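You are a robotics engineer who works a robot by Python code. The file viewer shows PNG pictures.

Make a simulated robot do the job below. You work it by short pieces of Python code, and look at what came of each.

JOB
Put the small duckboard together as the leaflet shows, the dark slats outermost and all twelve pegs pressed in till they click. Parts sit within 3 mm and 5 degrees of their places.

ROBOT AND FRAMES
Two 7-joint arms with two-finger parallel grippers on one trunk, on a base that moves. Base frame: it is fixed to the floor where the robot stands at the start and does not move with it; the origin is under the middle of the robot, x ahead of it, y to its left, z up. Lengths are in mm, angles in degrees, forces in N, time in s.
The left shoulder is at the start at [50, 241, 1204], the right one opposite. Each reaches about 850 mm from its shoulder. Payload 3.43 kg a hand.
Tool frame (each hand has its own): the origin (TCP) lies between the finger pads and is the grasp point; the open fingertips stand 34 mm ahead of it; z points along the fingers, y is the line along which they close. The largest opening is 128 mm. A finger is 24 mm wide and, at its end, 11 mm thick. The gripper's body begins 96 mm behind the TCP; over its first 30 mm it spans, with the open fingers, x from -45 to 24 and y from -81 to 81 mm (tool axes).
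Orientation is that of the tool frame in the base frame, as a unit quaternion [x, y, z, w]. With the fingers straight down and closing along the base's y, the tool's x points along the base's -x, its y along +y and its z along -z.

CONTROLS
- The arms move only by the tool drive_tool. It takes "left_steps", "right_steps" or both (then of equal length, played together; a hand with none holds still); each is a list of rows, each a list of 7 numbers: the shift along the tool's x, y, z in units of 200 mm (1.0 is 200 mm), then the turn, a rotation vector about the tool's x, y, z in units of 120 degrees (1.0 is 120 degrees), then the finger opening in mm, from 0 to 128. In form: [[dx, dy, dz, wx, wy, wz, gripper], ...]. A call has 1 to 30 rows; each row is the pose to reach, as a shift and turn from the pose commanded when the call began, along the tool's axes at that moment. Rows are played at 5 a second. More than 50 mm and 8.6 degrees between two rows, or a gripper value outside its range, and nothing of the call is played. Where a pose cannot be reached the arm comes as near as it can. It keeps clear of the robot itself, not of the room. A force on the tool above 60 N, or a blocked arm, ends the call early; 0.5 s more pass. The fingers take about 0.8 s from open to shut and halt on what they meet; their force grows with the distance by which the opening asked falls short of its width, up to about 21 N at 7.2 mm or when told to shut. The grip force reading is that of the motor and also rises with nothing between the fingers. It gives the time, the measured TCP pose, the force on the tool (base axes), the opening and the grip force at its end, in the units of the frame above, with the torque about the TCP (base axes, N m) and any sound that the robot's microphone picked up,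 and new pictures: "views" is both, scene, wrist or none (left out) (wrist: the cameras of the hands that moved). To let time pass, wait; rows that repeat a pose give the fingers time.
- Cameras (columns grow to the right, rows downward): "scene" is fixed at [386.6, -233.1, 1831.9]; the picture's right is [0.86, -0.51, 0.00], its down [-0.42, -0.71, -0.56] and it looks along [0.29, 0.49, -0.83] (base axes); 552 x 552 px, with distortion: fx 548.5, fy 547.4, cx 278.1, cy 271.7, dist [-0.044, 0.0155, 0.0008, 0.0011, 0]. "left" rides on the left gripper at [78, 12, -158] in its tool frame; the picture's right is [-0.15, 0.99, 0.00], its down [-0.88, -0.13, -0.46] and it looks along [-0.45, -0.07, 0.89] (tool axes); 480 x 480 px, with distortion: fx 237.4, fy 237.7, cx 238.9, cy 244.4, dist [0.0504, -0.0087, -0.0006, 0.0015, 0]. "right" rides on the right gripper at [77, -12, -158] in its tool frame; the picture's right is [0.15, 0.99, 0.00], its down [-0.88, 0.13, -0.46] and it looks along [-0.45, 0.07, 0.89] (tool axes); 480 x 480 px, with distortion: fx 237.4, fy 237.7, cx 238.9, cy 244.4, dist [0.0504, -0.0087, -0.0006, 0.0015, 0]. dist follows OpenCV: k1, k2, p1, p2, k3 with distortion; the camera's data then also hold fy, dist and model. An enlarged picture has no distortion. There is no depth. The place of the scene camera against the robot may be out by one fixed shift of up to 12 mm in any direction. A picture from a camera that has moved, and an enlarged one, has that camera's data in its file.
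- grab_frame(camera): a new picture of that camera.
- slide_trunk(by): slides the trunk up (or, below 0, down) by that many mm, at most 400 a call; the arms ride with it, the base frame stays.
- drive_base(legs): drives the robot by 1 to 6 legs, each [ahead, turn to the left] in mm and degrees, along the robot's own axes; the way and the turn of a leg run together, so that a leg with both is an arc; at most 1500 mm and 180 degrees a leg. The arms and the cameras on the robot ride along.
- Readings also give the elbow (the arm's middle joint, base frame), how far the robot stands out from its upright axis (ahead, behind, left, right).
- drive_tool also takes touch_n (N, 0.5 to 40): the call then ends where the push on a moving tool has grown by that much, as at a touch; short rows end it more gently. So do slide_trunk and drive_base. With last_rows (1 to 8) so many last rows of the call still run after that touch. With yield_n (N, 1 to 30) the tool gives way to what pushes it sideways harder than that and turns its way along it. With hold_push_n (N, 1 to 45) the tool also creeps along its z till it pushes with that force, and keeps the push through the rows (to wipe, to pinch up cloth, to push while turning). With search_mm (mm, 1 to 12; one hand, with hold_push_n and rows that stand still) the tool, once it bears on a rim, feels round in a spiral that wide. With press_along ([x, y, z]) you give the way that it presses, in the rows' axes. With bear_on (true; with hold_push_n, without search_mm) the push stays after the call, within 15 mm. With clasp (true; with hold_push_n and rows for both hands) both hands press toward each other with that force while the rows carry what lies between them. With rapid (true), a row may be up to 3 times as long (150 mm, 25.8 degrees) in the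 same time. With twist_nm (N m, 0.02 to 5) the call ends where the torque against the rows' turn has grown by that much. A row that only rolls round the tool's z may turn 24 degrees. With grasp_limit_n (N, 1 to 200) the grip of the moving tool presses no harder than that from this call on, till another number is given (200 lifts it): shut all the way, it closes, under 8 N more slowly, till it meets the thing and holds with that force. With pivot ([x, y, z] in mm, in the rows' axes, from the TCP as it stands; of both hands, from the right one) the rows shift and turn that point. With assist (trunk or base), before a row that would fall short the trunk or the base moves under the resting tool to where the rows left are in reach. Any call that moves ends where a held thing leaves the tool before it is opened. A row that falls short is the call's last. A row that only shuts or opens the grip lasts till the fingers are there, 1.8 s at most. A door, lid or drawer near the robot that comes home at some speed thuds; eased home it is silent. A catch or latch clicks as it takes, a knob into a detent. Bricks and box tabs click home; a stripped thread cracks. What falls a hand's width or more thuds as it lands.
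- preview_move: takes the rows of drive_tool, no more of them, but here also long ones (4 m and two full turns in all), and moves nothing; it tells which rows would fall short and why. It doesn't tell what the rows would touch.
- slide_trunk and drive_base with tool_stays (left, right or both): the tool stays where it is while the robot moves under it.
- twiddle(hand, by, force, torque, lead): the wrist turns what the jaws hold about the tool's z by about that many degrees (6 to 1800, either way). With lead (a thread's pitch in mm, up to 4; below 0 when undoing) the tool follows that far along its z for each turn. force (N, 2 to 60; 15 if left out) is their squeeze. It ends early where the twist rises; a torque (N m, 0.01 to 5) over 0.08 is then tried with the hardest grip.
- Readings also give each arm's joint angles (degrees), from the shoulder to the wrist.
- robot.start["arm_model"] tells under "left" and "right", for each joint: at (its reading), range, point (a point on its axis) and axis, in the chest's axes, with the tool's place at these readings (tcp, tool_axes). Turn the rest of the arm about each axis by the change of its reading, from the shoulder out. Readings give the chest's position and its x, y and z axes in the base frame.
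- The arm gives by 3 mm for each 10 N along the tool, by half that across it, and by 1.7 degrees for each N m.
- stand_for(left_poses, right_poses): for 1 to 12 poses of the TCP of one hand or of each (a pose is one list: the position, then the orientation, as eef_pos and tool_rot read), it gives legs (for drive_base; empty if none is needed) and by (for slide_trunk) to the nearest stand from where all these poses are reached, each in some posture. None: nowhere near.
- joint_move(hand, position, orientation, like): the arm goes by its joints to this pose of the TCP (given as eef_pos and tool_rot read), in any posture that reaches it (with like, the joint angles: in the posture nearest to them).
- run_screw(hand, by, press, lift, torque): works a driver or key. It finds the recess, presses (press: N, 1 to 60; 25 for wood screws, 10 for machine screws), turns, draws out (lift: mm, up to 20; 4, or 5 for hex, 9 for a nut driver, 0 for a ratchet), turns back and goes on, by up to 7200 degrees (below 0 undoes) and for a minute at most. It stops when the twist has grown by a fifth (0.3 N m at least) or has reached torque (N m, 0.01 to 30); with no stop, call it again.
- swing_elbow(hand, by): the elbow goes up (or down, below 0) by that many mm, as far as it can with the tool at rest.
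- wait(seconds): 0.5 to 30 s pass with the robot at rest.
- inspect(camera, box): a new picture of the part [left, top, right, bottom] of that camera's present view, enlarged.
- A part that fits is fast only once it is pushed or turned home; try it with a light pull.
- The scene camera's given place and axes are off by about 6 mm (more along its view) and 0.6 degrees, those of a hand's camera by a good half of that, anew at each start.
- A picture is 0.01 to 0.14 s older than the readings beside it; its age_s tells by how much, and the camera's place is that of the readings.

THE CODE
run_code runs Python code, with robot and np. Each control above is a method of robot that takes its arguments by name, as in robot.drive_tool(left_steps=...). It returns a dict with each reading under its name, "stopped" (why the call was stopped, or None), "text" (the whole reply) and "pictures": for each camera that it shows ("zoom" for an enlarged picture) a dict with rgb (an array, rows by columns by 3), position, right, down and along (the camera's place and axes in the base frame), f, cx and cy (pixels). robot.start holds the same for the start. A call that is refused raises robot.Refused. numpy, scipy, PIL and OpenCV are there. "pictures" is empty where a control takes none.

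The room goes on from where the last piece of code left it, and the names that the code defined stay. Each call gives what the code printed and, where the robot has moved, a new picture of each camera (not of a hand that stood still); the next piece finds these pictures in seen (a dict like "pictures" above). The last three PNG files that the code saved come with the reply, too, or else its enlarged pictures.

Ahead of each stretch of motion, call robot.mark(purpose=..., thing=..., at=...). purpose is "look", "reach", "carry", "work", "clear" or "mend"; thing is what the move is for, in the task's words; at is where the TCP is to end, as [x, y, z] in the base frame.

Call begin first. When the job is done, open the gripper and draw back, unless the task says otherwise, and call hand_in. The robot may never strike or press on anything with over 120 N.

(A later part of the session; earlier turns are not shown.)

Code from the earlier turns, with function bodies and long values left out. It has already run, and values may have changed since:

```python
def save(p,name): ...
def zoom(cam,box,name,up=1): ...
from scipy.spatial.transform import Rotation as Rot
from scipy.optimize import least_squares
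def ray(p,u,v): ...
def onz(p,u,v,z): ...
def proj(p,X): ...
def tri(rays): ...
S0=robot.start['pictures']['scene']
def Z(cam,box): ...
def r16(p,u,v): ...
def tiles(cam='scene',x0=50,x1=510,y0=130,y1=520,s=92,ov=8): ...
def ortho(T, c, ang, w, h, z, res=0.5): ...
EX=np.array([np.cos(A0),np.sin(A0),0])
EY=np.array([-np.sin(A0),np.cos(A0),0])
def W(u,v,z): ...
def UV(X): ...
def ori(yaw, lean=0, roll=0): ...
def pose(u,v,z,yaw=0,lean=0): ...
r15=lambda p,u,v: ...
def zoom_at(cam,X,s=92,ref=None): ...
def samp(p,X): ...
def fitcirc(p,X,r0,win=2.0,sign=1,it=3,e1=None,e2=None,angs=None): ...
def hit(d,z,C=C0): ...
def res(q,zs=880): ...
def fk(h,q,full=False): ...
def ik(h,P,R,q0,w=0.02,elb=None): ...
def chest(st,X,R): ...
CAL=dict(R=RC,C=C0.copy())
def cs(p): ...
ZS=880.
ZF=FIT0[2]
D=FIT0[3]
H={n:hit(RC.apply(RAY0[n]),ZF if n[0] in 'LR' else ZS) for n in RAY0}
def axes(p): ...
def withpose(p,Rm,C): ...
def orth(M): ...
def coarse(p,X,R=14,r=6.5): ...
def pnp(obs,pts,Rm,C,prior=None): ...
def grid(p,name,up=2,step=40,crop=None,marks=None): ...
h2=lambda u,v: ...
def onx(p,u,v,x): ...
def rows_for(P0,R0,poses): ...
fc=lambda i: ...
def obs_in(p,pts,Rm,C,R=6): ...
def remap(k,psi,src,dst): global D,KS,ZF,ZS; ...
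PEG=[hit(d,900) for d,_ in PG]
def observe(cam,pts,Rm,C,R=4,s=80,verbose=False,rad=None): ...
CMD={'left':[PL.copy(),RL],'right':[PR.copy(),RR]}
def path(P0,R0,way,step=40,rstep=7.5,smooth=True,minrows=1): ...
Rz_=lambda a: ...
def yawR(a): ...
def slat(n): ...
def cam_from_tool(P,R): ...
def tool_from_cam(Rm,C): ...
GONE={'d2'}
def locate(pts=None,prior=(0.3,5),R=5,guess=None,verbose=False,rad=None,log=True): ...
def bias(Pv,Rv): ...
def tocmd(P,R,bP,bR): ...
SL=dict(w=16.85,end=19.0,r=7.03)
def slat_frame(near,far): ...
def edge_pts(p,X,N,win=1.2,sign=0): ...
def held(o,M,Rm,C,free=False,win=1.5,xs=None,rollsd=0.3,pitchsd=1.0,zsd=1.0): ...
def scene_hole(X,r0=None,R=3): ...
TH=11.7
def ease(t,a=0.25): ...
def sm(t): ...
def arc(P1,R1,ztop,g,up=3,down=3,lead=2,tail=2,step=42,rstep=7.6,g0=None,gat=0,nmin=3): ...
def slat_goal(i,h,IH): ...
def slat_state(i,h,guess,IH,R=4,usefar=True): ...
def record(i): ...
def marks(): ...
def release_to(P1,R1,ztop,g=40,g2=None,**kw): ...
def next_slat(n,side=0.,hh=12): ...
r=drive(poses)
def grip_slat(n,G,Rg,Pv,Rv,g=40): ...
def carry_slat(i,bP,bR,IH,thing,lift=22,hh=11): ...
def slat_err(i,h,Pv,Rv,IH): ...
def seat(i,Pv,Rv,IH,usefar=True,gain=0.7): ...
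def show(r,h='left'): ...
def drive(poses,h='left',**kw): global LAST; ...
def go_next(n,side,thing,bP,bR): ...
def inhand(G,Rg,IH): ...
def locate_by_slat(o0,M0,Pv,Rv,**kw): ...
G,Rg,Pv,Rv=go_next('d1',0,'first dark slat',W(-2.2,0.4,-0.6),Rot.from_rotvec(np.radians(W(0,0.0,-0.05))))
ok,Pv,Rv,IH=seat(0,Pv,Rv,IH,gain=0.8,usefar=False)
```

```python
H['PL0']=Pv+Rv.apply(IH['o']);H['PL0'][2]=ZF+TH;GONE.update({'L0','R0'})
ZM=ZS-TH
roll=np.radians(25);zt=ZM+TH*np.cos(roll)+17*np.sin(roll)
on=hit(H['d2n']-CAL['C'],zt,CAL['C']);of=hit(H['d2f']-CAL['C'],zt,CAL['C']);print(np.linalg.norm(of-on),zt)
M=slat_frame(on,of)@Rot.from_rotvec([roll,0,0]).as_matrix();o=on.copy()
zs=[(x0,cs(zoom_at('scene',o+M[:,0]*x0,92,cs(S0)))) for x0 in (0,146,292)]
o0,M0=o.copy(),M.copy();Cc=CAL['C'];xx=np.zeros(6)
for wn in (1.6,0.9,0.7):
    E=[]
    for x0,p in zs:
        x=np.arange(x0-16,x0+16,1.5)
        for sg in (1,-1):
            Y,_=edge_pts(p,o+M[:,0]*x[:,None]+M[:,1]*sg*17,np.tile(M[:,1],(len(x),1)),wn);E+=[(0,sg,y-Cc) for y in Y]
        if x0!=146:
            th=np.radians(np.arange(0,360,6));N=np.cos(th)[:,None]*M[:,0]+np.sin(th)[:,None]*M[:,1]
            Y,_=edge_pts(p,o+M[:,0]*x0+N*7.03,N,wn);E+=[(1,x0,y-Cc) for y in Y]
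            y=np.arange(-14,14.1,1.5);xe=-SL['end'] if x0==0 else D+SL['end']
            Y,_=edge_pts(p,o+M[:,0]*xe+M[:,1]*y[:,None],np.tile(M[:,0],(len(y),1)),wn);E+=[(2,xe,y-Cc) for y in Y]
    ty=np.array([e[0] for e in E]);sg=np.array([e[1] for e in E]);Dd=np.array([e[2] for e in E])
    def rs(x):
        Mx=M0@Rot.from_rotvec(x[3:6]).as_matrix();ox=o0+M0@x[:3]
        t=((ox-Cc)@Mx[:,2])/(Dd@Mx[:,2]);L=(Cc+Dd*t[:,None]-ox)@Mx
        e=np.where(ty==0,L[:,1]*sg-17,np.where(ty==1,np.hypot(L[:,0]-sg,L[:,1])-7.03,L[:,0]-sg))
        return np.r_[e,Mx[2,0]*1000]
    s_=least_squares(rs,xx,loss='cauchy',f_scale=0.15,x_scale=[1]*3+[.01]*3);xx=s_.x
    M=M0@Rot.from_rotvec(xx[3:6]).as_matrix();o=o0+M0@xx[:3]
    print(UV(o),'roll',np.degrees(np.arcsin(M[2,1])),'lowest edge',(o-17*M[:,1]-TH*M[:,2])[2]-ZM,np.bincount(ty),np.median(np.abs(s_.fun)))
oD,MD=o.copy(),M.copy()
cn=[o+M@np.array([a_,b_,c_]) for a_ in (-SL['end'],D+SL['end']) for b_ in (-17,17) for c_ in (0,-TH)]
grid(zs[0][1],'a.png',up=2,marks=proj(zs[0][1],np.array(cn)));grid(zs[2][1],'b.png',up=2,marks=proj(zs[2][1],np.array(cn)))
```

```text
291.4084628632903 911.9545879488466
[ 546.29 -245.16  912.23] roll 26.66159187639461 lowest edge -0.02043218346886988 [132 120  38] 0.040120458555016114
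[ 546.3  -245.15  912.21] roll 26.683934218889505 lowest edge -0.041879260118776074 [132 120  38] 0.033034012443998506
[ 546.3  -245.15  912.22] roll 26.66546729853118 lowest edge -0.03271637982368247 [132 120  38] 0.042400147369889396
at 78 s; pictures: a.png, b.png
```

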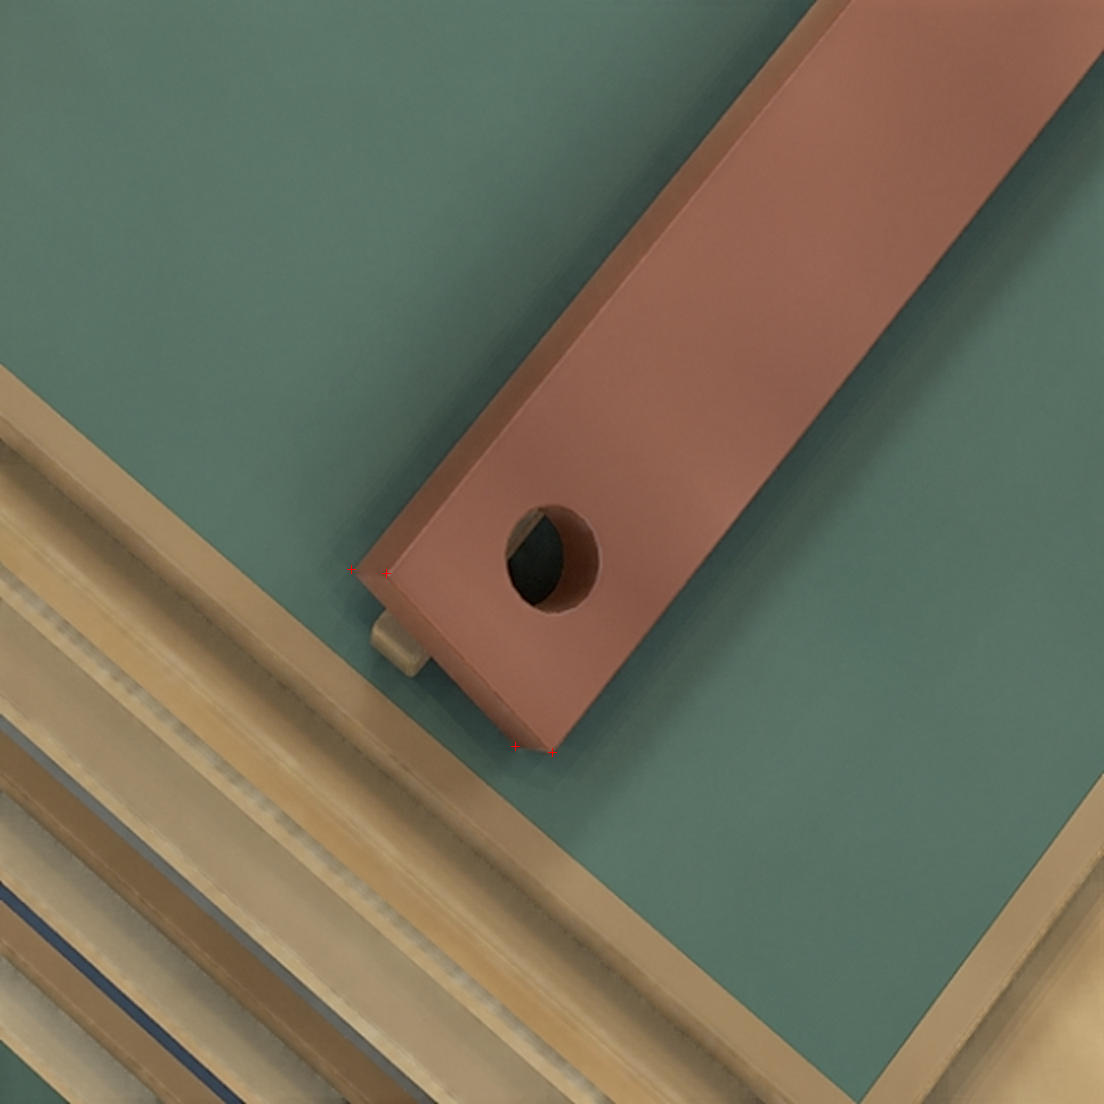

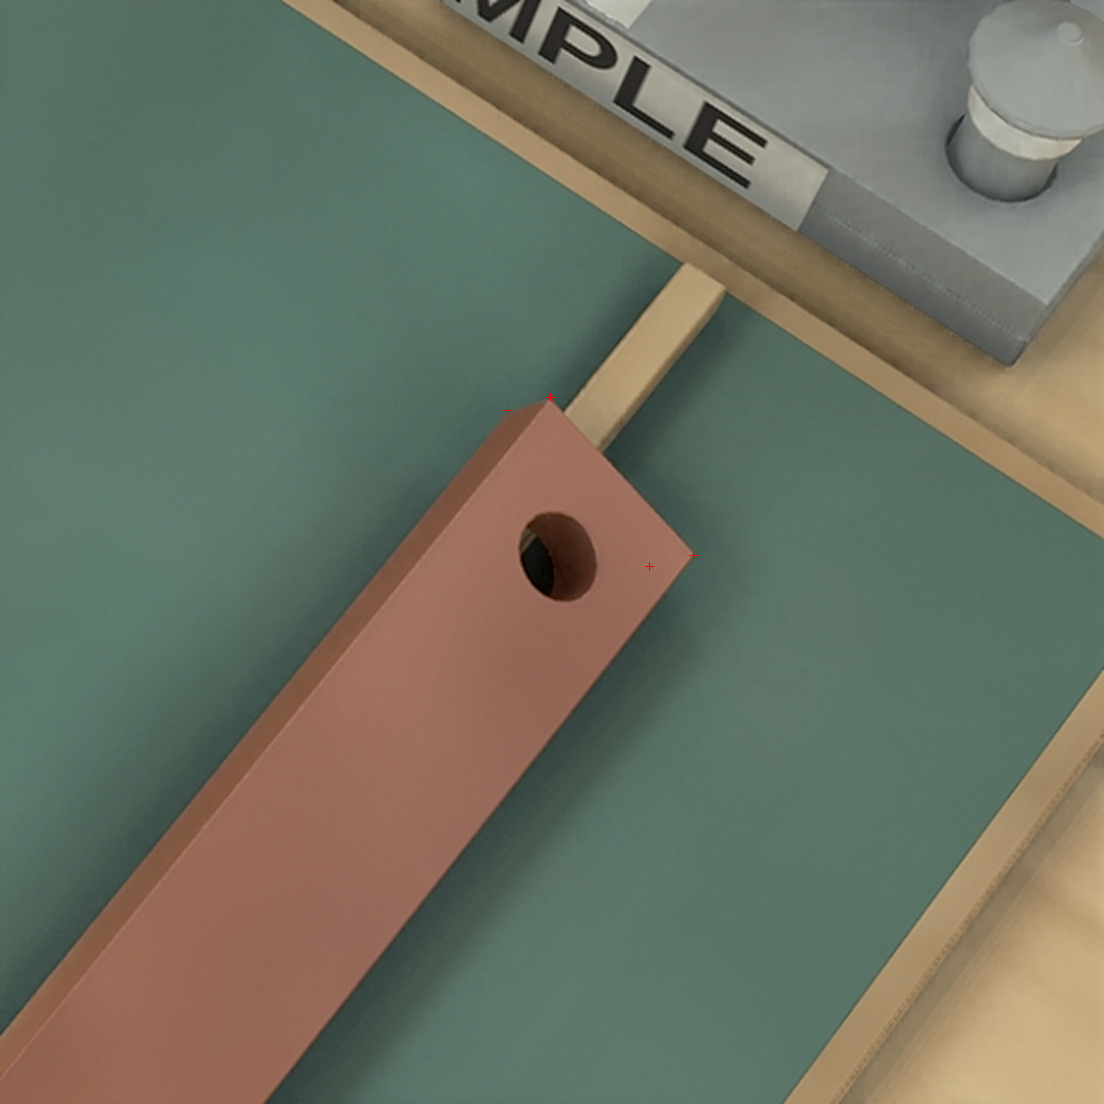

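```python
FL=np.diag([-1.,1,-1])
def d2pose(off,depth,roll=26.67,lean=0):
    Mx=slat_frame(oD,oD+MD[:,0])@Rot.from_rotvec([np.radians(roll),0,0]).as_matrix()
    Rg=Rot.from_matrix(Mx@Rot.from_rotvec([0,-np.radians(lean),0]).as_matrix()@FL)
    G=oD+MD[:,0]*(D/2-off)
    return G-Mx[:,2]*depth-Rg.apply([0,0,34]),Rg,Mx
P0,R0=CMD['left']
for off,roll,lean in [(30,26.67,0),(30,22,0),(30,18,0),(10,26.67,0),(45,26.67,0),(30,26.67,8)]:
    P,R,Mx=d2pose(off,5,roll,lean)
    via=[(P0+[0,0,35],R0,40),(W(670,0,990),ori(-20),40),(P+Mx[:,2]*20,R,40),(P,R,40)]
    print(off,roll,lean,ik('left',P+Mx[:,2]*20-[245.3,-.4,1202.6],R,np.array([80,0,-79,60,76,-96,82.]))[:2],robot.preview_move(left_steps=rows_for(P0,R0,via))['text'])
print(UV(np.array(PEG)))
for nm,X,yaws in [('peg0',PEG[0]+[0,0,24],(0,-90,30)),('peg0hi',PEG[0]+[0,0,50],(0,-90)),('peg1',PEG[1]+[0,0,24],(0,-90)),('R0',H['R0']+[0,0,50],(0,-90,90)),('R0hi',H['R0']+[0,0,80],(0,-90,90)),('R1',H['R1']+[0,0,50],(0,-90)),('L0',H['L0']+[0,0,50],(0,-90))]:
    for yw in yaws:
        via=[(P0+[0,0,35],R0,40),(W(720,300,990),ori(yw/2-45),40),(X,ori(yw),40)]
        print(nm,yw,ik('left',X-[245.3,-.4,1202.6],ori(yw),np.array([75,70,-79,100,86,-90,0.]))[:2],robot.preview_move(left_steps=rows_for(P0,R0,via))['text'])
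```

```text
30 26.67 0 (array([  85.41,  -23.  ,  -89.72,   35.71,   79.35, -113.4 ,   75.44]), np.float64(1.3633397038130788)) left hand would fall short: row 3, 4 (row 3: the arm would meet the robot's body; short by 14.0 mm and 2.0 degrees; no clear posture reaches the last pose from here; it does with the base 100.0 mm ahead and 0.0 to the left; it does with the tool turned by [-14.0, -5.0, 0.0] degrees about the base axes; with assist the robot looks for a place from which the rows are in reach)
30 22 0 (array([  83.96,  -16.84,  -84.69,   46.42,   77.23, -112.8 ,   80.03]), np.float64(0.008465934085254617)) every row is in reach
30 18 0 (array([  83.64,  -11.93,  -83.34,   54.58,   78.25, -110.73,   83.39]), np.float64(0.0039691906350525115)) every row is in reach
10 26.67 0 (array([  85.84,  -23.  ,  -89.91,   32.24,   78.3 , -111.93,   71.68]), np.float64(5.7208274123965035)) left hand would fall short: row 3, 4 (row 3: the arm would meet the robot's body; short by 18.0 mm and 2.0 degrees; no clear posture reaches the last pose from here; it does with the base 100.0 mm ahead and 0.0 to the left; it does with the tool turned by [-14.0, -5.0, 0.0] degrees about the base axes; with assist the robot looks for a place from which the rows are in reach)
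45 26.67 0 (array([  84.31,  -22.29,  -87.75,   39.82,   78.3 , -115.  ,   78.93]), np.float64(0.014159912793168732)) left hand would fall short: row 3, 4 (row 3: the arm would meet the robot's body; short by 12.0 mm and 1.0 degrees; no clear posture reaches the last pose from here; it does with the base 100.0 mm ahead and 0.0 to the left; it does with the tool turned by [-14.0, -5.0, 0.0] degrees about the base axes; with assist the robot looks for a place from which the rows are in reach)
30 26.67 8 (array([  84.35,  -20.59,  -89.25,   47.04,   73.34, -114.04,   81.5 ]), np.float64(0.008624456049303586)) left hand would fall short: row 3, 4 (row 3: the arm would meet the robot's body; short by 10.0 mm and 1.0 degrees; the last pose is in reach with the trunk moved by -50.0 mm; with assist the robot looks for a place from which the rows are in reach)
[[883.59 452.29 925.28]
 [883.32 421.27 925.28]
 [883.05 390.14 925.28]
 [882.81 359.19 925.28]
 [882.51 328.32 925.28]
 [882.24 297.26 925.28]
 [882.02 266.32 925.28]
 [881.66 235.22 925.28]
 [881.44 204.29 925.28]
 [881.22 173.47 925.28]
 [880.89 142.36 925.28]
 [880.66 111.36 925.28]]
peg0 0 (array([ 86.5 ,  53.29, -80.42,   8.06,  82.95, -88.25, -26.94]), np.float64(2.839703985831886)) left hand would fall short: row 3 (row 3: the arm is stretched; short by 5.0 mm and 1.0 degrees; no clear posture reaches the last pose from here; it does with the base 100.0 mm ahead and 0.0 to the left; it does with the tool turned by [13.0, -7.0, 0.0] degrees about the base axes; with assist the robot looks for a place from which the rows are in reach)
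peg0 -90 (array([  86.51,   53.4 ,  -80.77,    8.28,   83.28,  -88.25, -116.82]), np.float64(2.8079397182363772)) left hand would fall short: row 3 (row 3: the arm is stretched; short by 4.0 mm and 0.0 degrees; no clear posture reaches the last pose from here; it does with the base 100.0 mm ahead and 0.0 to the left; it does with the tool turned by [13.0, -7.0, 0.0] degrees about the base axes; with assist the robot looks for a place from which the rows are in reach)
peg0 30 (array([ 86.5 ,  53.25, -80.29,   7.99,  82.83, -88.25,   3.02]), np.float64(2.847771625913376)) every row is in reach
peg0hi 0 (array([ 90.36,  53.33, -81.63,   8.09,  81.41, -90.83, -26.94]), np.float64(2.721305158106739)) left hand would fall short: row 3 (row 3: the arm is stretched; short by 5.0 mm and 1.0 degrees; no clear posture reaches the last pose from here; it does with the base 100.0 mm ahead and 0.0 to the left; it does with the tool turned by [13.0, -7.0, 0.0] degrees about the base axes; with assist the robot looks for a place from which the rows are in reach)
peg0hi -90 (array([  90.38,   53.45,  -82.04,    8.32,   81.81,  -90.82, -116.82]), np.float64(2.6899201871390024)) left hand would fall short: row 3 (row 3: the arm is stretched; short by 4.0 mm and 0.0 degrees; no clear posture reaches the last pose from here; it does with the base 100.0 mm ahead and 0.0 to the left; it does with the tool turned by [13.0, -7.0, 0.0] degrees about the base axes; with assist the robot looks for a place from which the rows are in reach)
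peg1 0 (array([ 83.33,  61.2 , -78.37,  29.61,  83.38, -90.04, -13.52]), np.float64(0.050264283818864275)) every row is in reach
peg1 -90 (array([  83.68,   61.28,  -79.36,   29.71,   84.06,  -89.86, -103.45]), np.float64(0.07852606459274422)) every row is in reach
R0 0 (array([ 77.41,  89.12, -77.56, 144.  ,  93.57, -91.12,  73.29]), np.float64(18.084068900754037)) left hand would fall short: row 3 (row 3: joint 4 at its end (1 is at the shoulder); short by 37.0 mm and 7.0 degrees; the last pose is in reach with the trunk moved by -150.0 mm; with assist the robot looks for a place from which the rows are in reach)
R0 -90 (array([ 77.38,  89.1 , -77.52, 144.  ,  93.58, -91.13, -16.69]), np.float64(18.119360196452238)) left hand would fall short: row 3 (row 3: joint 4 at its end (1 is at the shoulder); short by 36.0 mm and 0.0 degrees; the last pose is in reach with the trunk moved by -150.0 mm; with assist the robot looks for a place from which the rows are in reach)
R0 90 (array([ 77.45,  89.14, -77.6 , 144.  ,  93.58, -91.11, 163.27]), np.float64(18.0950798069362)) left hand would fall short: row 3 (row 3: joint 4 at its end (1 is at the shoulder); short by 36.0 mm and 40.0 degrees; the last pose is in reach with the trunk moved by -150.0 mm; with assist the robot looks for a place from which the rows are in reach)
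R0hi 0 (array([ 82.31,  88.91, -73.92, 144.  , 100.25, -95.97,  74.1 ]), np.float64(16.788228959153592)) left hand would fall short: row 3 (row 3: joint 4 at its end (1 is at the shoulder); short by 34.0 mm and 7.0 degrees; the last pose is in reach with the trunk moved by -100.0 mm; with assist the robot looks for a place from which the rows are in reach)
R0hi -90 (array([ 82.17,  88.89, -73.78, 144.  , 100.26, -95.98, -15.89]), np.float64(16.82325765474977)) left hand would fall short: row 3 (row 3: joint 4 at its end (1 is at the shoulder); short by 35.0 mm and 0.0 degrees; the last pose is in reach with the trunk moved by -100.0 mm; with assist the robot looks for a place from which the rows are in reach)
R0hi 90 (array([ -0.05, 126.26,  -5.27, 144.  , 113.53, -60.  , 153.1 ]), np.float64(16.80579805042776)) left hand would fall short: row 3 (row 3: joint 4 at its end (1 is at the shoulder); short by 33.0 mm and 37.0 degrees; the last pose is in reach with the trunk moved by -100.0 mm; with assist the robot looks for a place from which the rows are in reach)
R1 0 (array([ 77.  ,  86.75, -76.77, 139.51,  89.72, -90.71,  71.07]), np.float64(0.015371416095982823)) every row is in reach
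R1 -90 (array([ 77.02,  86.74, -76.79, 139.52,  89.72, -90.71, -18.91]), np.float64(0.007135425882229213)) every row is in reach
L0 0 (array([ 81.22, 130.9 , -87.18, 115.86,  93.51, -84.06,   3.31]), np.float64(0.009321560839827946)) every row is in reach
L0 -90 (array([ 82.79, 130.86, -87.69, 115.87,  92.87, -85.11, -86.62]), np.float64(0.01875683234778731)) every row is in reach
at 78 s; pictures: scene
```

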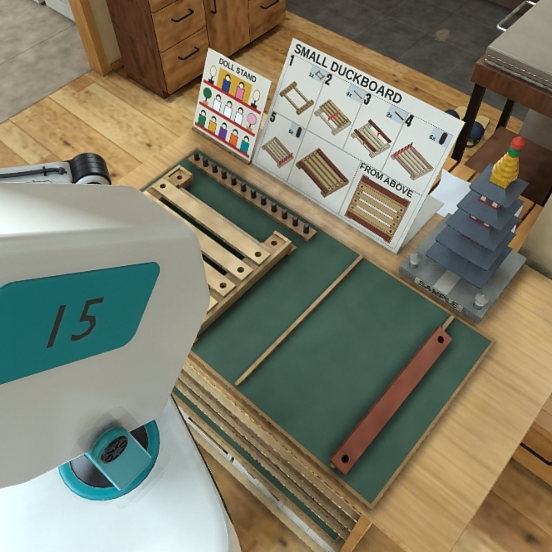

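```python
def tips(P,R,g): return np.array([P+R.apply([x,s*(g/2+y),34]) for x in (-12,12) for s in (-1,1) for y in (0,11)])
ROLL=23.
Pg,Rg,Mx=d2pose(30,6.1,ROLL)
print('lowest tip above mat',tips(Pg,Rg,40)[:,2].min()-ZM, ((tips(Pg,Rg,34)-oD)@MD)[:,1:])
bP,bR=W(-2.4,0.0,-0.7),Rot.from_rotvec(np.radians(W(0,0.0,-0.05)))
Ph=Pg+Mx[:,2]*20
P1,R1=tocmd(Ph,Rg,bP,bR)
poses=release_to(P1,R1,990,up=3,down=4,lead=2,tail=2)
for p in poses[-7:]:
    L=(tips(*p)-oD)@MD;print(UV(p[0]),'tips y',L[:,1].min().round(1),L[:,1].max().round(1),'over top',L[:,2].min().round(1),'z',tips(*p)[:,2].min().round(1))
t=robot.preview_move(left_steps=rows_for(*CMD['left'],poses+[(P1-Mx[:,2]*20,R1,40)]))['text'];print(len(poses),t);assert t.startswith('every')
robot.mark(purpose='reach',thing='second dark slat',at=list(Pg))
r=drive(poses)
Pv,Rv=locate_by_slat(oD,MD,Ph,Rg,win=2.8,zsd=3,rollsd=0.4);print('tool vs hover',Mx.T@(Pv-Ph),UV(np.degrees((Rv*Rg.inv()).as_rotvec())))
Pv,Rv=locate_by_slat(oD,MD,Pv,Rv,win=1.0,zsd=3,rollsd=0.4);print('tool vs hover',Mx.T@(Pv-Ph),UV(np.degrees((Rv*Rg.inv()).as_rotvec())),'read',Mx.T@(np.array(r['left_eef_pos'])-Ph),UV(np.degrees((Rot.from_quat(r['left_tool_rot'])*Rg.inv()).as_rotvec())))
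zoom('left',[130,0,290,160],'a.png',1.5);zoom('left',[160,160,320,320],'b.png',1.5)
```

```text
lowest tip above mat 0.32522324144918 [[-17.36  -5.  ]
 [-28.33  -4.3 ]
 [ 16.58  -7.17]
 [ 27.55  -7.88]
 [-17.36  -5.  ]
 [-28.33  -4.3 ]
 [ 16.58  -7.17]
 [ 27.55  -7.88]]
[ 651.84 -196.41  990.  ] tips y 43.2 108.1 over top 9.8 z 946.9
[ 657.41 -226.35  990.  ] tips y 17.7 81.5 over top 23.8 z 946.7
[ 661.39 -247.74  990.  ] tips y -0.5 62.4 over top 33.9 z 946.6
[ 663.78 -260.57  984.85] tips y -13.6 48.5 over top 35.4 z 941.4
[ 664.57 -264.85  973.51] tips y -22.3 39.6 over top 27.2 z 930.1
[ 664.57 -264.85  962.17] tips y -27.4 34.5 over top 17.1 z 918.8
[ 664.57 -264.85  957.01] tips y -29.7 32.2 over top 12.5 z 913.6
24 left hand would fall short: row 8, 9, 10, 11 (row 8: joint 4 at its end (1 is at the shoulder); short by 18.0 mm and 3.0 degrees; another posture of the arm reaches the last pose; with assist the robot looks for a place from which the rows are in reach)
Traceback (most recent call last):
  File "code45", line 12, in <module>
    t=robot.preview_move(left_steps=rows_for(*CMD['left'],poses+[(P1-Mx[:,2]*20,R1,40)]))['text'];print(len(poses),t);assert t.startswith('every')
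                                                                                                                             ~~~~~~~~~~~~^^^^^^^^^
AssertionError
at 78 s; pictures: scene
```

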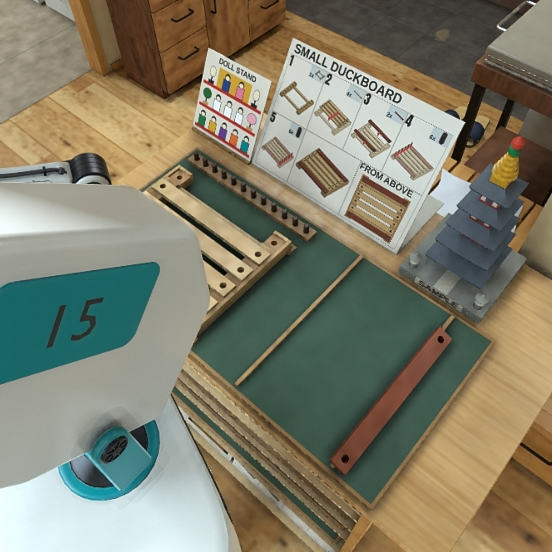

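```python
def arc(P1,R1,ztop,g,up=3,down=3,lead=2,tail=2,step=42,rstep=7.6,g0=None,gat=0,nmin=3,bow=None):
    P0,R0=CMD['left'];rv=(R0.inv()*R1).as_rotvec()
    n=int(np.ceil(max(nmin,np.linalg.norm((P1-P0)[:2])/step/0.75,np.degrees(np.linalg.norm(rv))/rstep/0.75)))
    N=lead+n+tail;out=[]
    for i in range(1,N+1):
        w=float(ease((i-lead)/n))
        z=P0[2]+(ztop-P0[2])*sm(i/up)+(P1[2]-ztop)*sm((i-(N-down))/down)
        X=np.r_[P0[:2]+(P1[:2]-P0[:2])*w,z]
        if bow is not None: X=X+np.asarray(bow)*4*w*(1-w)
        out.append((X,R0*Rot.from_rotvec(rv*w),g if (g0 is None or i>gat) else g0))
    return out
poses=release_to(P1,R1,990,up=3,down=4,lead=2,tail=1,bow=EX*55)
for p in poses[-7:]:
    L=(tips(*p)-oD)@MD;print(UV(p[0]),'tips y',L[:,1].min().round(1),L[:,1].max().round(1),'over top',L[:,2].min().round(1),'z',tips(*p)[:,2].min().round(1))
t=robot.preview_move(left_steps=rows_for(*CMD['left'],poses+[(P1-Mx[:,2]*20,R1,40)]))['text'];print(len(poses),t);assert t.startswith('every')
robot.mark(purpose='reach',thing='second dark slat',at=list(Pg))
r=drive(poses)
Pv,Rv=locate_by_slat(oD,MD,Ph,Rg,win=2.8,zsd=3,rollsd=0.4);print('tool vs hover',Mx.T@(Pv-Ph),UV(np.degrees((Rv*Rg.inv()).as_rotvec())))
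Pv,Rv=locate_by_slat(oD,MD,Pv,Rv,win=1.0,zsd=3,rollsd=0.4);print('tool vs hover',Mx.T@(Pv-Ph),UV(np.degrees((Rv*Rg.inv()).as_rotvec())),'read',Mx.T@(np.array(r['left_eef_pos'])-Ph),UV(np.degrees((Rot.from_quat(r['left_tool_rot'])*Rg.inv()).as_rotvec())))
zoom('left',[130,0,290,160],'a.png',1.5);zoom('left',[160,160,320,320],'b.png',1.5)
```

```text
[ 677.8  -158.18  990.  ] tips y 76.3 142.0 over top -8.2 z 947.2
[ 674.77 -196.41  990.  ] tips y 43.4 108.3 over top 9.7 z 946.9
[ 671.07 -226.35  990.  ] tips y 17.8 81.6 over top 23.8 z 946.7
[ 667.7  -247.74  984.85] tips y -2.7 60.1 over top 29.3 z 941.5
[ 665.39 -260.57  973.51] tips y -18.7 43.4 over top 25.2 z 930.1
[ 664.57 -264.85  962.17] tips y -27.4 34.5 over top 17.1 z 918.8
[ 664.57 -264.85  957.01] tips y -29.7 32.2 over top 12.5 z 913.6
23 every row is in reach
t 83.9 uvz [ 666.07 -264.47  954.4 ] F [ 0.16  1.11 -0.1 ] w 40.3 0.0 J [  92.  -18. -102.   44.   96. -106.   79.]
held: shift [-0.9   0.05  4.03] rot [-2.65  0.09  0.09] n [236  60  19] mad 0.025 
tool vs hover [ 0.83 -2.02 -3.9 ] [ 2.65 -0.06 -0.12]
held: shift [-0.01  0.   -0.06] rot [-0.04 -0.   -0.  ] n [236  60  19] mad 0.026 
tool vs hover [ 0.84 -2.05 -3.85] [ 2.69 -0.06 -0.12] read [ 3.9  -0.37 -1.92] [ 0.12 -0.01 -0.07]
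at 84 s; pictures: scene, left, a.png, b.png
```

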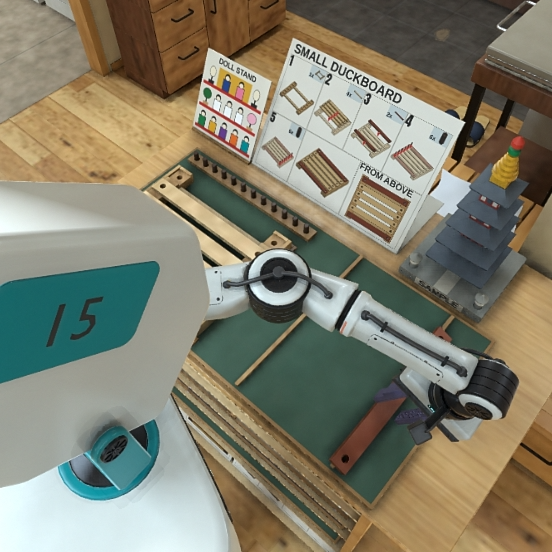

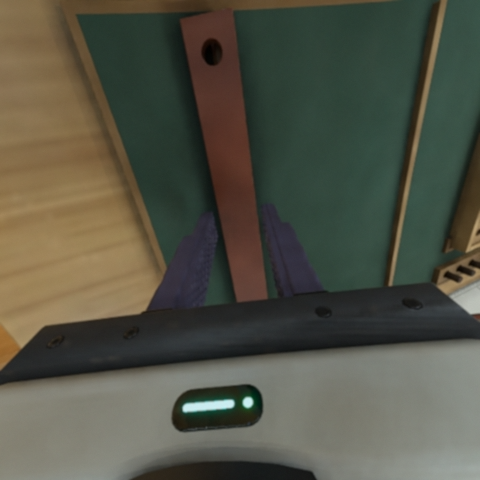

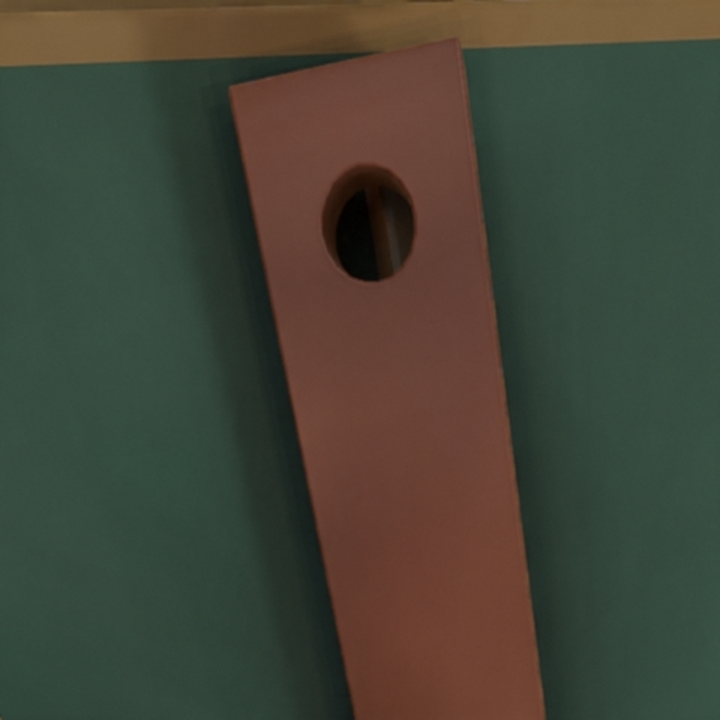

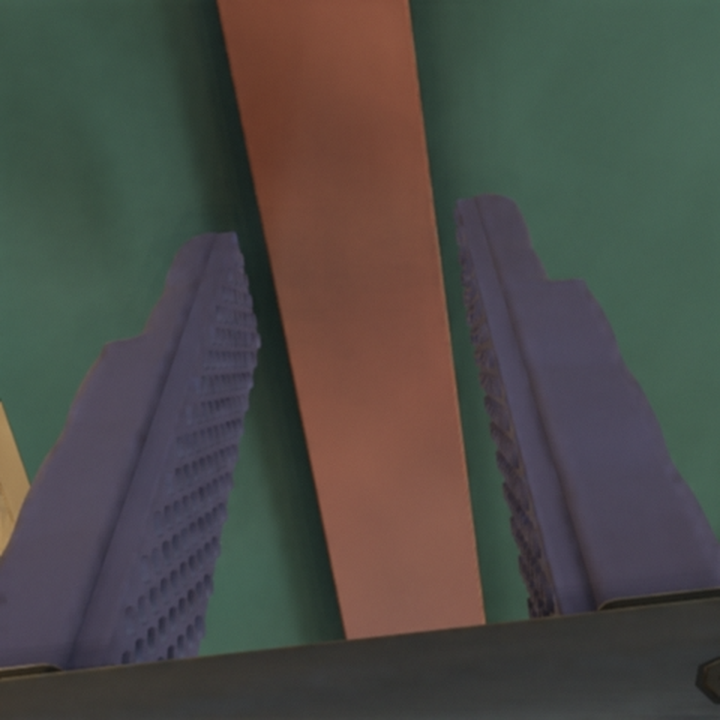

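```python
def held(o,M,Rm,C,free=False,win=1.5,xs=None,rollsd=0.3,pitchsd=1.0,zsd=1.0):
    base=withpose(robot.grab_frame(camera='left')['pictures']['left'],Rm,C)
    zs=[(x0,withpose(zoom_at('left',o+M[:,0]*x0,96,base),Rm,C)) for x0 in (0,40,80,160)]
    o0,M0=o.copy(),M.copy();w,end,rad=SL['w'],SL['end'],SL['r'];x_=np.zeros(6)
    for it,wn in enumerate((win,0.7,0.5)):
        E=[];cy=(C-o)@M[:,1]
        for x0,p in zs:
            x=np.arange(x0-20,x0+20,1.5) if x0<150 else np.arange(140,200,1.5);x=x[x>-16]
            for sg in (1,-1):
                dz=-11.6 if sg*cy>w else 0
                X=o+M[:,0]*x[:,None]+M[:,1]*sg*w+M[:,2]*dz;Y,_=edge_pts(p,X,np.tile(M[:,1],(len(x),1)),wn);E+=[(0,sg,y-C,dz) for y in Y]
        p=zs[0][1];th=np.radians(np.arange(0,360,6));N=np.cos(th)[:,None]*M[:,0]+np.sin(th)[:,None]*M[:,1]
        Y,_=edge_pts(p,o+N*rad,N,wn);E+=[(1,0,y-C,0) for y in Y]
        y=np.arange(-14,14.1,1.5);Y,_=edge_pts(p,o-M[:,0]*end+M[:,1]*y[:,None],np.tile(M[:,0],(len(y),1)),wn);E+=[(2,0,y-C,0) for y in Y]
        ty=np.array([e[0] for e in E]);sg=np.array([e[1] for e in E]);Dd=np.array([e[2] for e in E]);dz=np.array([e[3] for e in E])
        def rs(x):
            Mx=M0@Rot.from_rotvec(x[3:6]).as_matrix();ox=o0+M0@x[:3]
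            t=((ox-C)@Mx[:,2]+dz)/(Dd@Mx[:,2]);L=(C+Dd*t[:,None]-ox)@Mx
            e=np.where(ty==0,L[:,1]*sg-w,np.where(ty==1,np.hypot(L[:,0],L[:,1])-rad,L[:,0]+end))
            return np.r_[e,0.1*np.degrees(x[3])/rollsd,0.1*np.degrees(x[4])/pitchsd,0.1*x[2]/zsd]
        nE=len(E)
        def rob(x):
            e=rs(x);e[:nE]=np.sign(e[:nE])*0.1*np.sqrt(np.log1p((e[:nE]/0.1)**2));return e
        s_=least_squares(rob,x_,x_scale=[1]*3+[.01]*3);x_=s_.x
        M=M0@Rot.from_rotvec(x_[3:6]).as_matrix();o=o0+M0@x_[:3]
    print('held: shift',x_[:3],'rot',np.degrees(x_[3:6]),'n',np.bincount(ty),'mad %.3f'%np.median(np.abs(s_.fun)),'camy %.1f'%cy)
    return o,M,(w,end,rad)
Pv,Rv=Ph+Mx@np.array([1,-0.5,-2]),Rg
for wn in (2.5,1.0):
    Pv,Rv=locate_by_slat(oD,MD,Pv,Rg,win=wn,zsd=3,rollsd=0.05);print('tool vs hover',Mx.T@(Pv-Ph),UV(np.degrees((Rv*Rg.inv()).as_rotvec())))
Rm,C=cam_from_tool(Pv,Rv);b=withpose(seen['left'],Rm,C)
p=withpose(Z('left',[170,0,266,96]),Rm,C);grid(p,'a.png',up=2,marks=proj(p,np.array(cn)))
p=cs(zoom_at('scene',Ph,92,cs(S0)));grid(p,'b.png',up=2,marks=proj(p,tips(Pv,Rv,40.3)))
```

```text
held: shift [-0.26 -1.09  0.46] rot [-0.04  0.25  0.06] n [236  60  19] mad 0.020 camy 26.0
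tool vs hover [ 1.07  0.42 -1.89] [ 0.04 -0.19 -0.17]
held: shift [-0.2  -0.16  0.48] rot [-0.04  0.25  0.06] n [236  60  19] mad 0.036 camy 26.0
tool vs hover [ 1.08  0.43 -1.86] [ 0.04 -0.2  -0.16]
at 84 s; pictures: a.png, b.png
```

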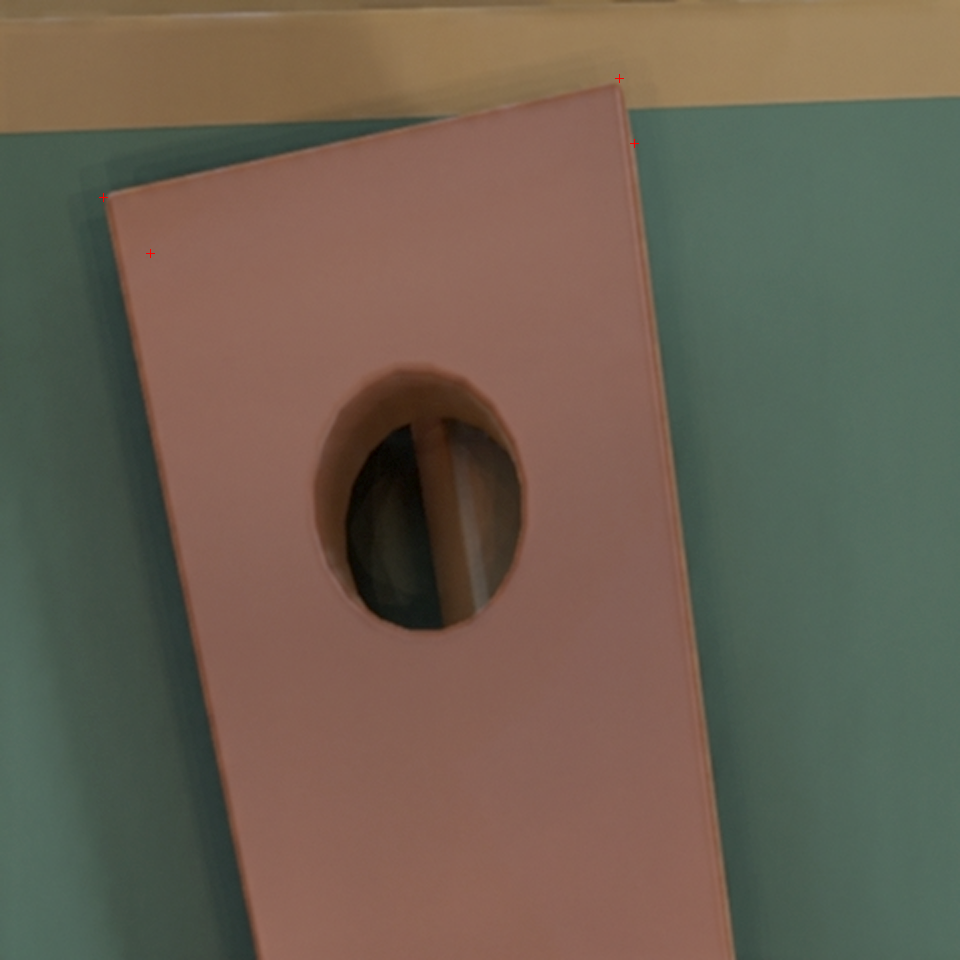

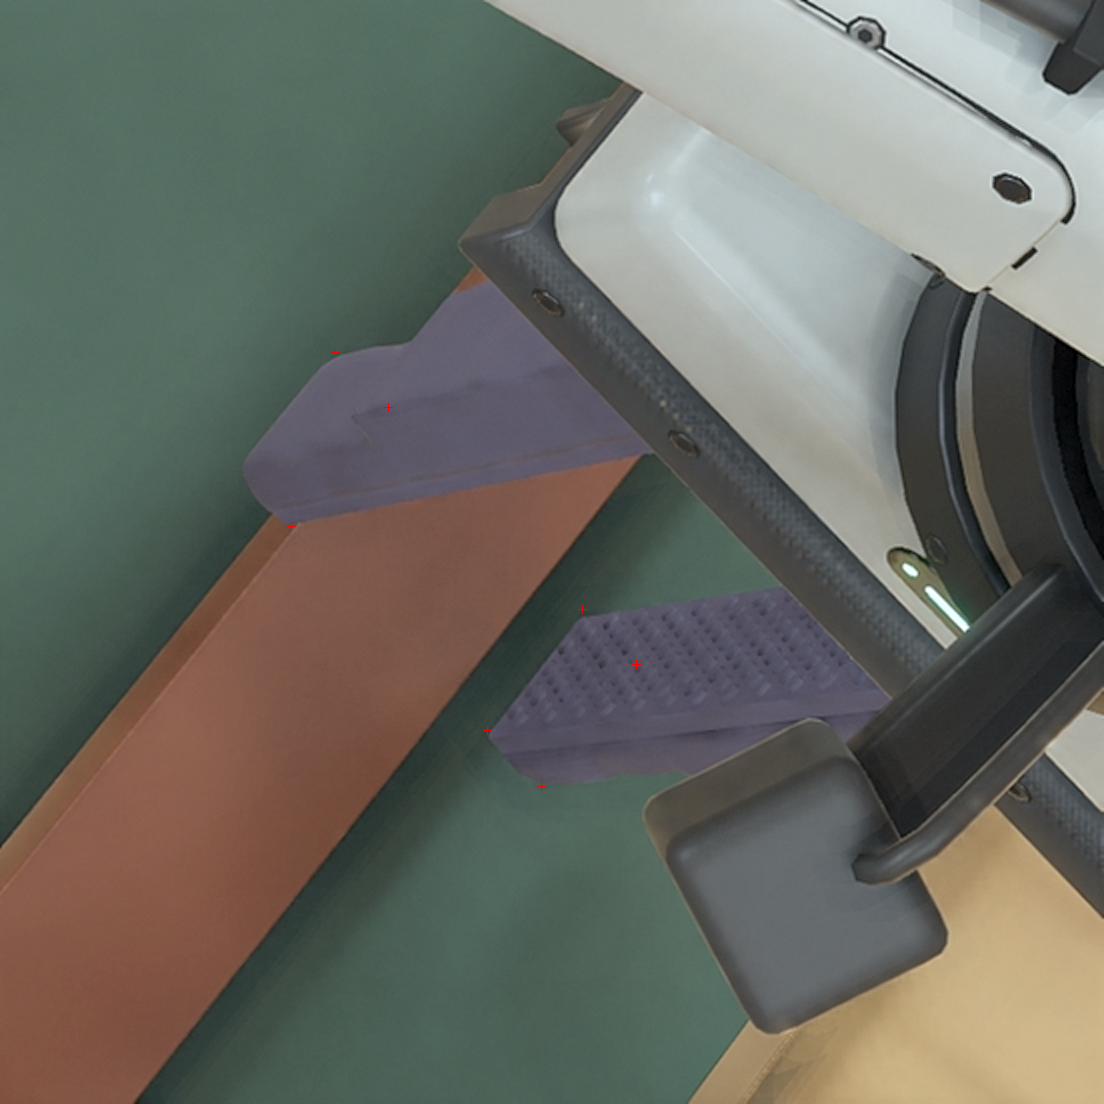

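```python
bP,bR=bias(Pv,Rv)
P1,R1=tocmd(Pg+Mx[:,1]*0.3,Rg,bP,Rot.identity());R1=CMD['left'][1]
r=drive([(P1+Mx[:,2]*hh,R1,40) for hh in (14,10,6.5,3.5,1.3,0)],touch_n=3)
P1=CMD['left'][0]
Pv,Rv=locate_by_slat(oD,MD,P1+bP,Rg,win=1.5,zsd=3,rollsd=0.05);print('tool vs grasp',Mx.T@(Pv-Pg),'lowest',tips(Pv,Rv,40)[:,2].min()-ZM)
zoom('left',[160,160,320,320],'b.png',1.5)
p=cs(zoom_at('scene',Ph,92,cs(S0)));grid(p,'a.png',up=1.5,marks=proj(p,tips(Pv,Rv,40.3)))
```

```text
t 85.4 uvz [ 664.84 -257.42  939.  ] F [0.28 0.54 0.4 ] w 40.3 0.0 J [  90.  -17. -102.   47.   95. -104.   81.]
held: shift [ 0.62 -0.25 -1.26] rot [-0.04  0.32  0.09] n [236  60  19] mad 0.037 camy 24.8
tool vs grasp [-0.77  0.23  1.9 ] lowest 2.100150402135114
at 85 s; pictures: scene, left, b.png, a.png
```

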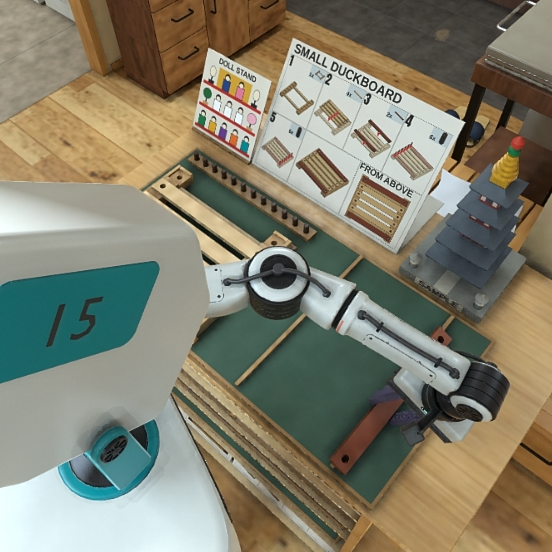

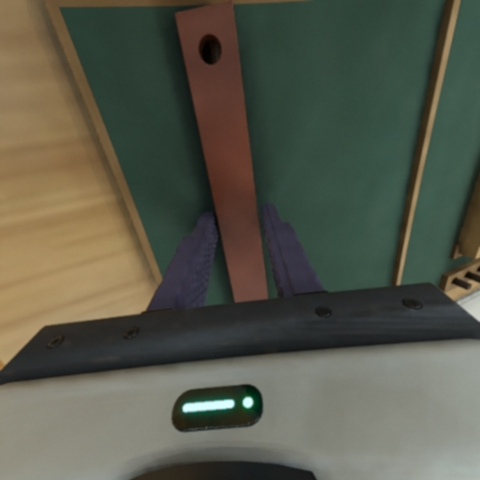

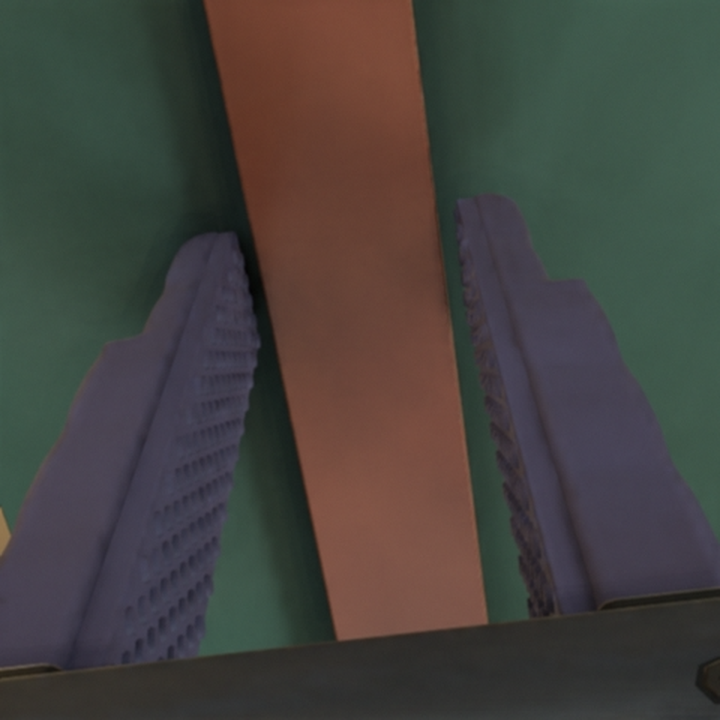

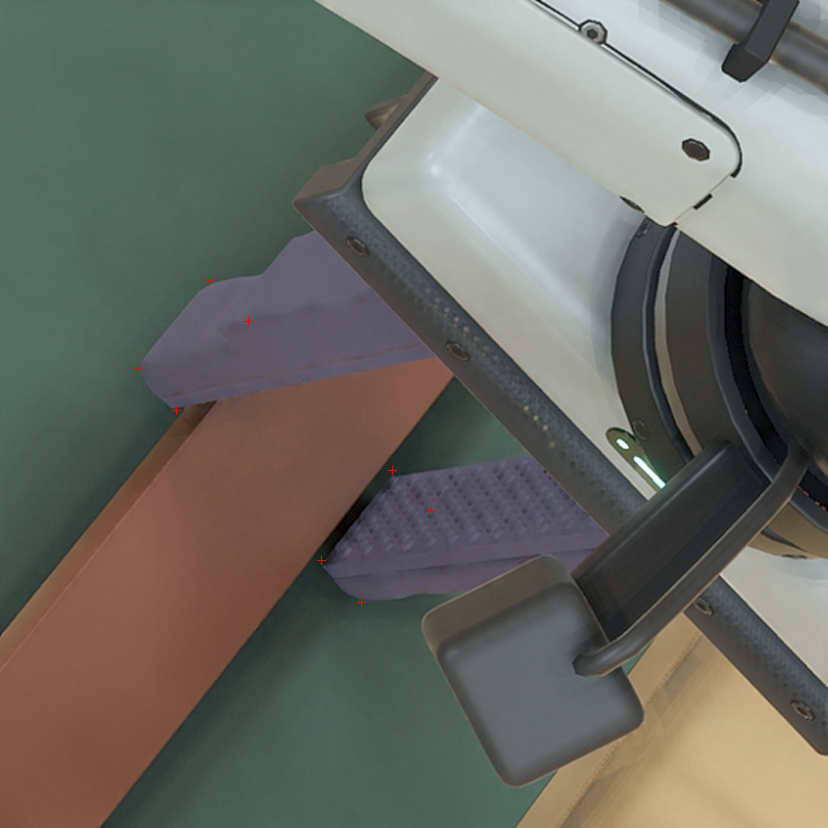

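```python
P1,R1=CMD['left'];P1=P1-Mx[:,2]*2.0
r=drive([(P1,R1,36),(P1,R1,20)]);GONE.add('d2')
Pv2=Pv-Mx[:,2]*2.0
Rm,C=cam_from_tool(Pv2,Rv)
o,M,_=held(oD,MD@Rot.from_rotvec([np.radians(-1.8),0,0]).as_matrix(),Rm,C,win=1.5,rollsd=3,zsd=3)
IH=dict(o=Rv.inv().apply(o-Pv2),M=Rv.as_matrix().T@M);print(IH['o'],np.degrees(Rot.from_matrix(IH['M']@FL).as_rotvec()))
zoom('left',[130,0,290,160],'a.png',1.5);zoom('left',[160,160,320,320],'b.png',1.5)
p=cs(zoom_at('scene',oD,92,cs(S0)));grid(p,'c.png',up=1.5,marks=proj(p,np.array(cn)))
```

```text
t 86.1 uvz [ 663.95 -256.59  938.9 ] F [ 0.13 -2.78  2.5 ] w 33.5 21.0 J [  90.  -16. -102.   47.   95. -104.   81.]
held: shift [ 0.    0.07 -0.44] rot [ 1.02 -0.06  0.05] n [236  60  19] mad 0.020 camy 22.2
[115.41  -0.39  27.61] [-2.84  0.25 -0.15]
at 86 s; pictures: scene, left, a.png, b.png, c.png
```

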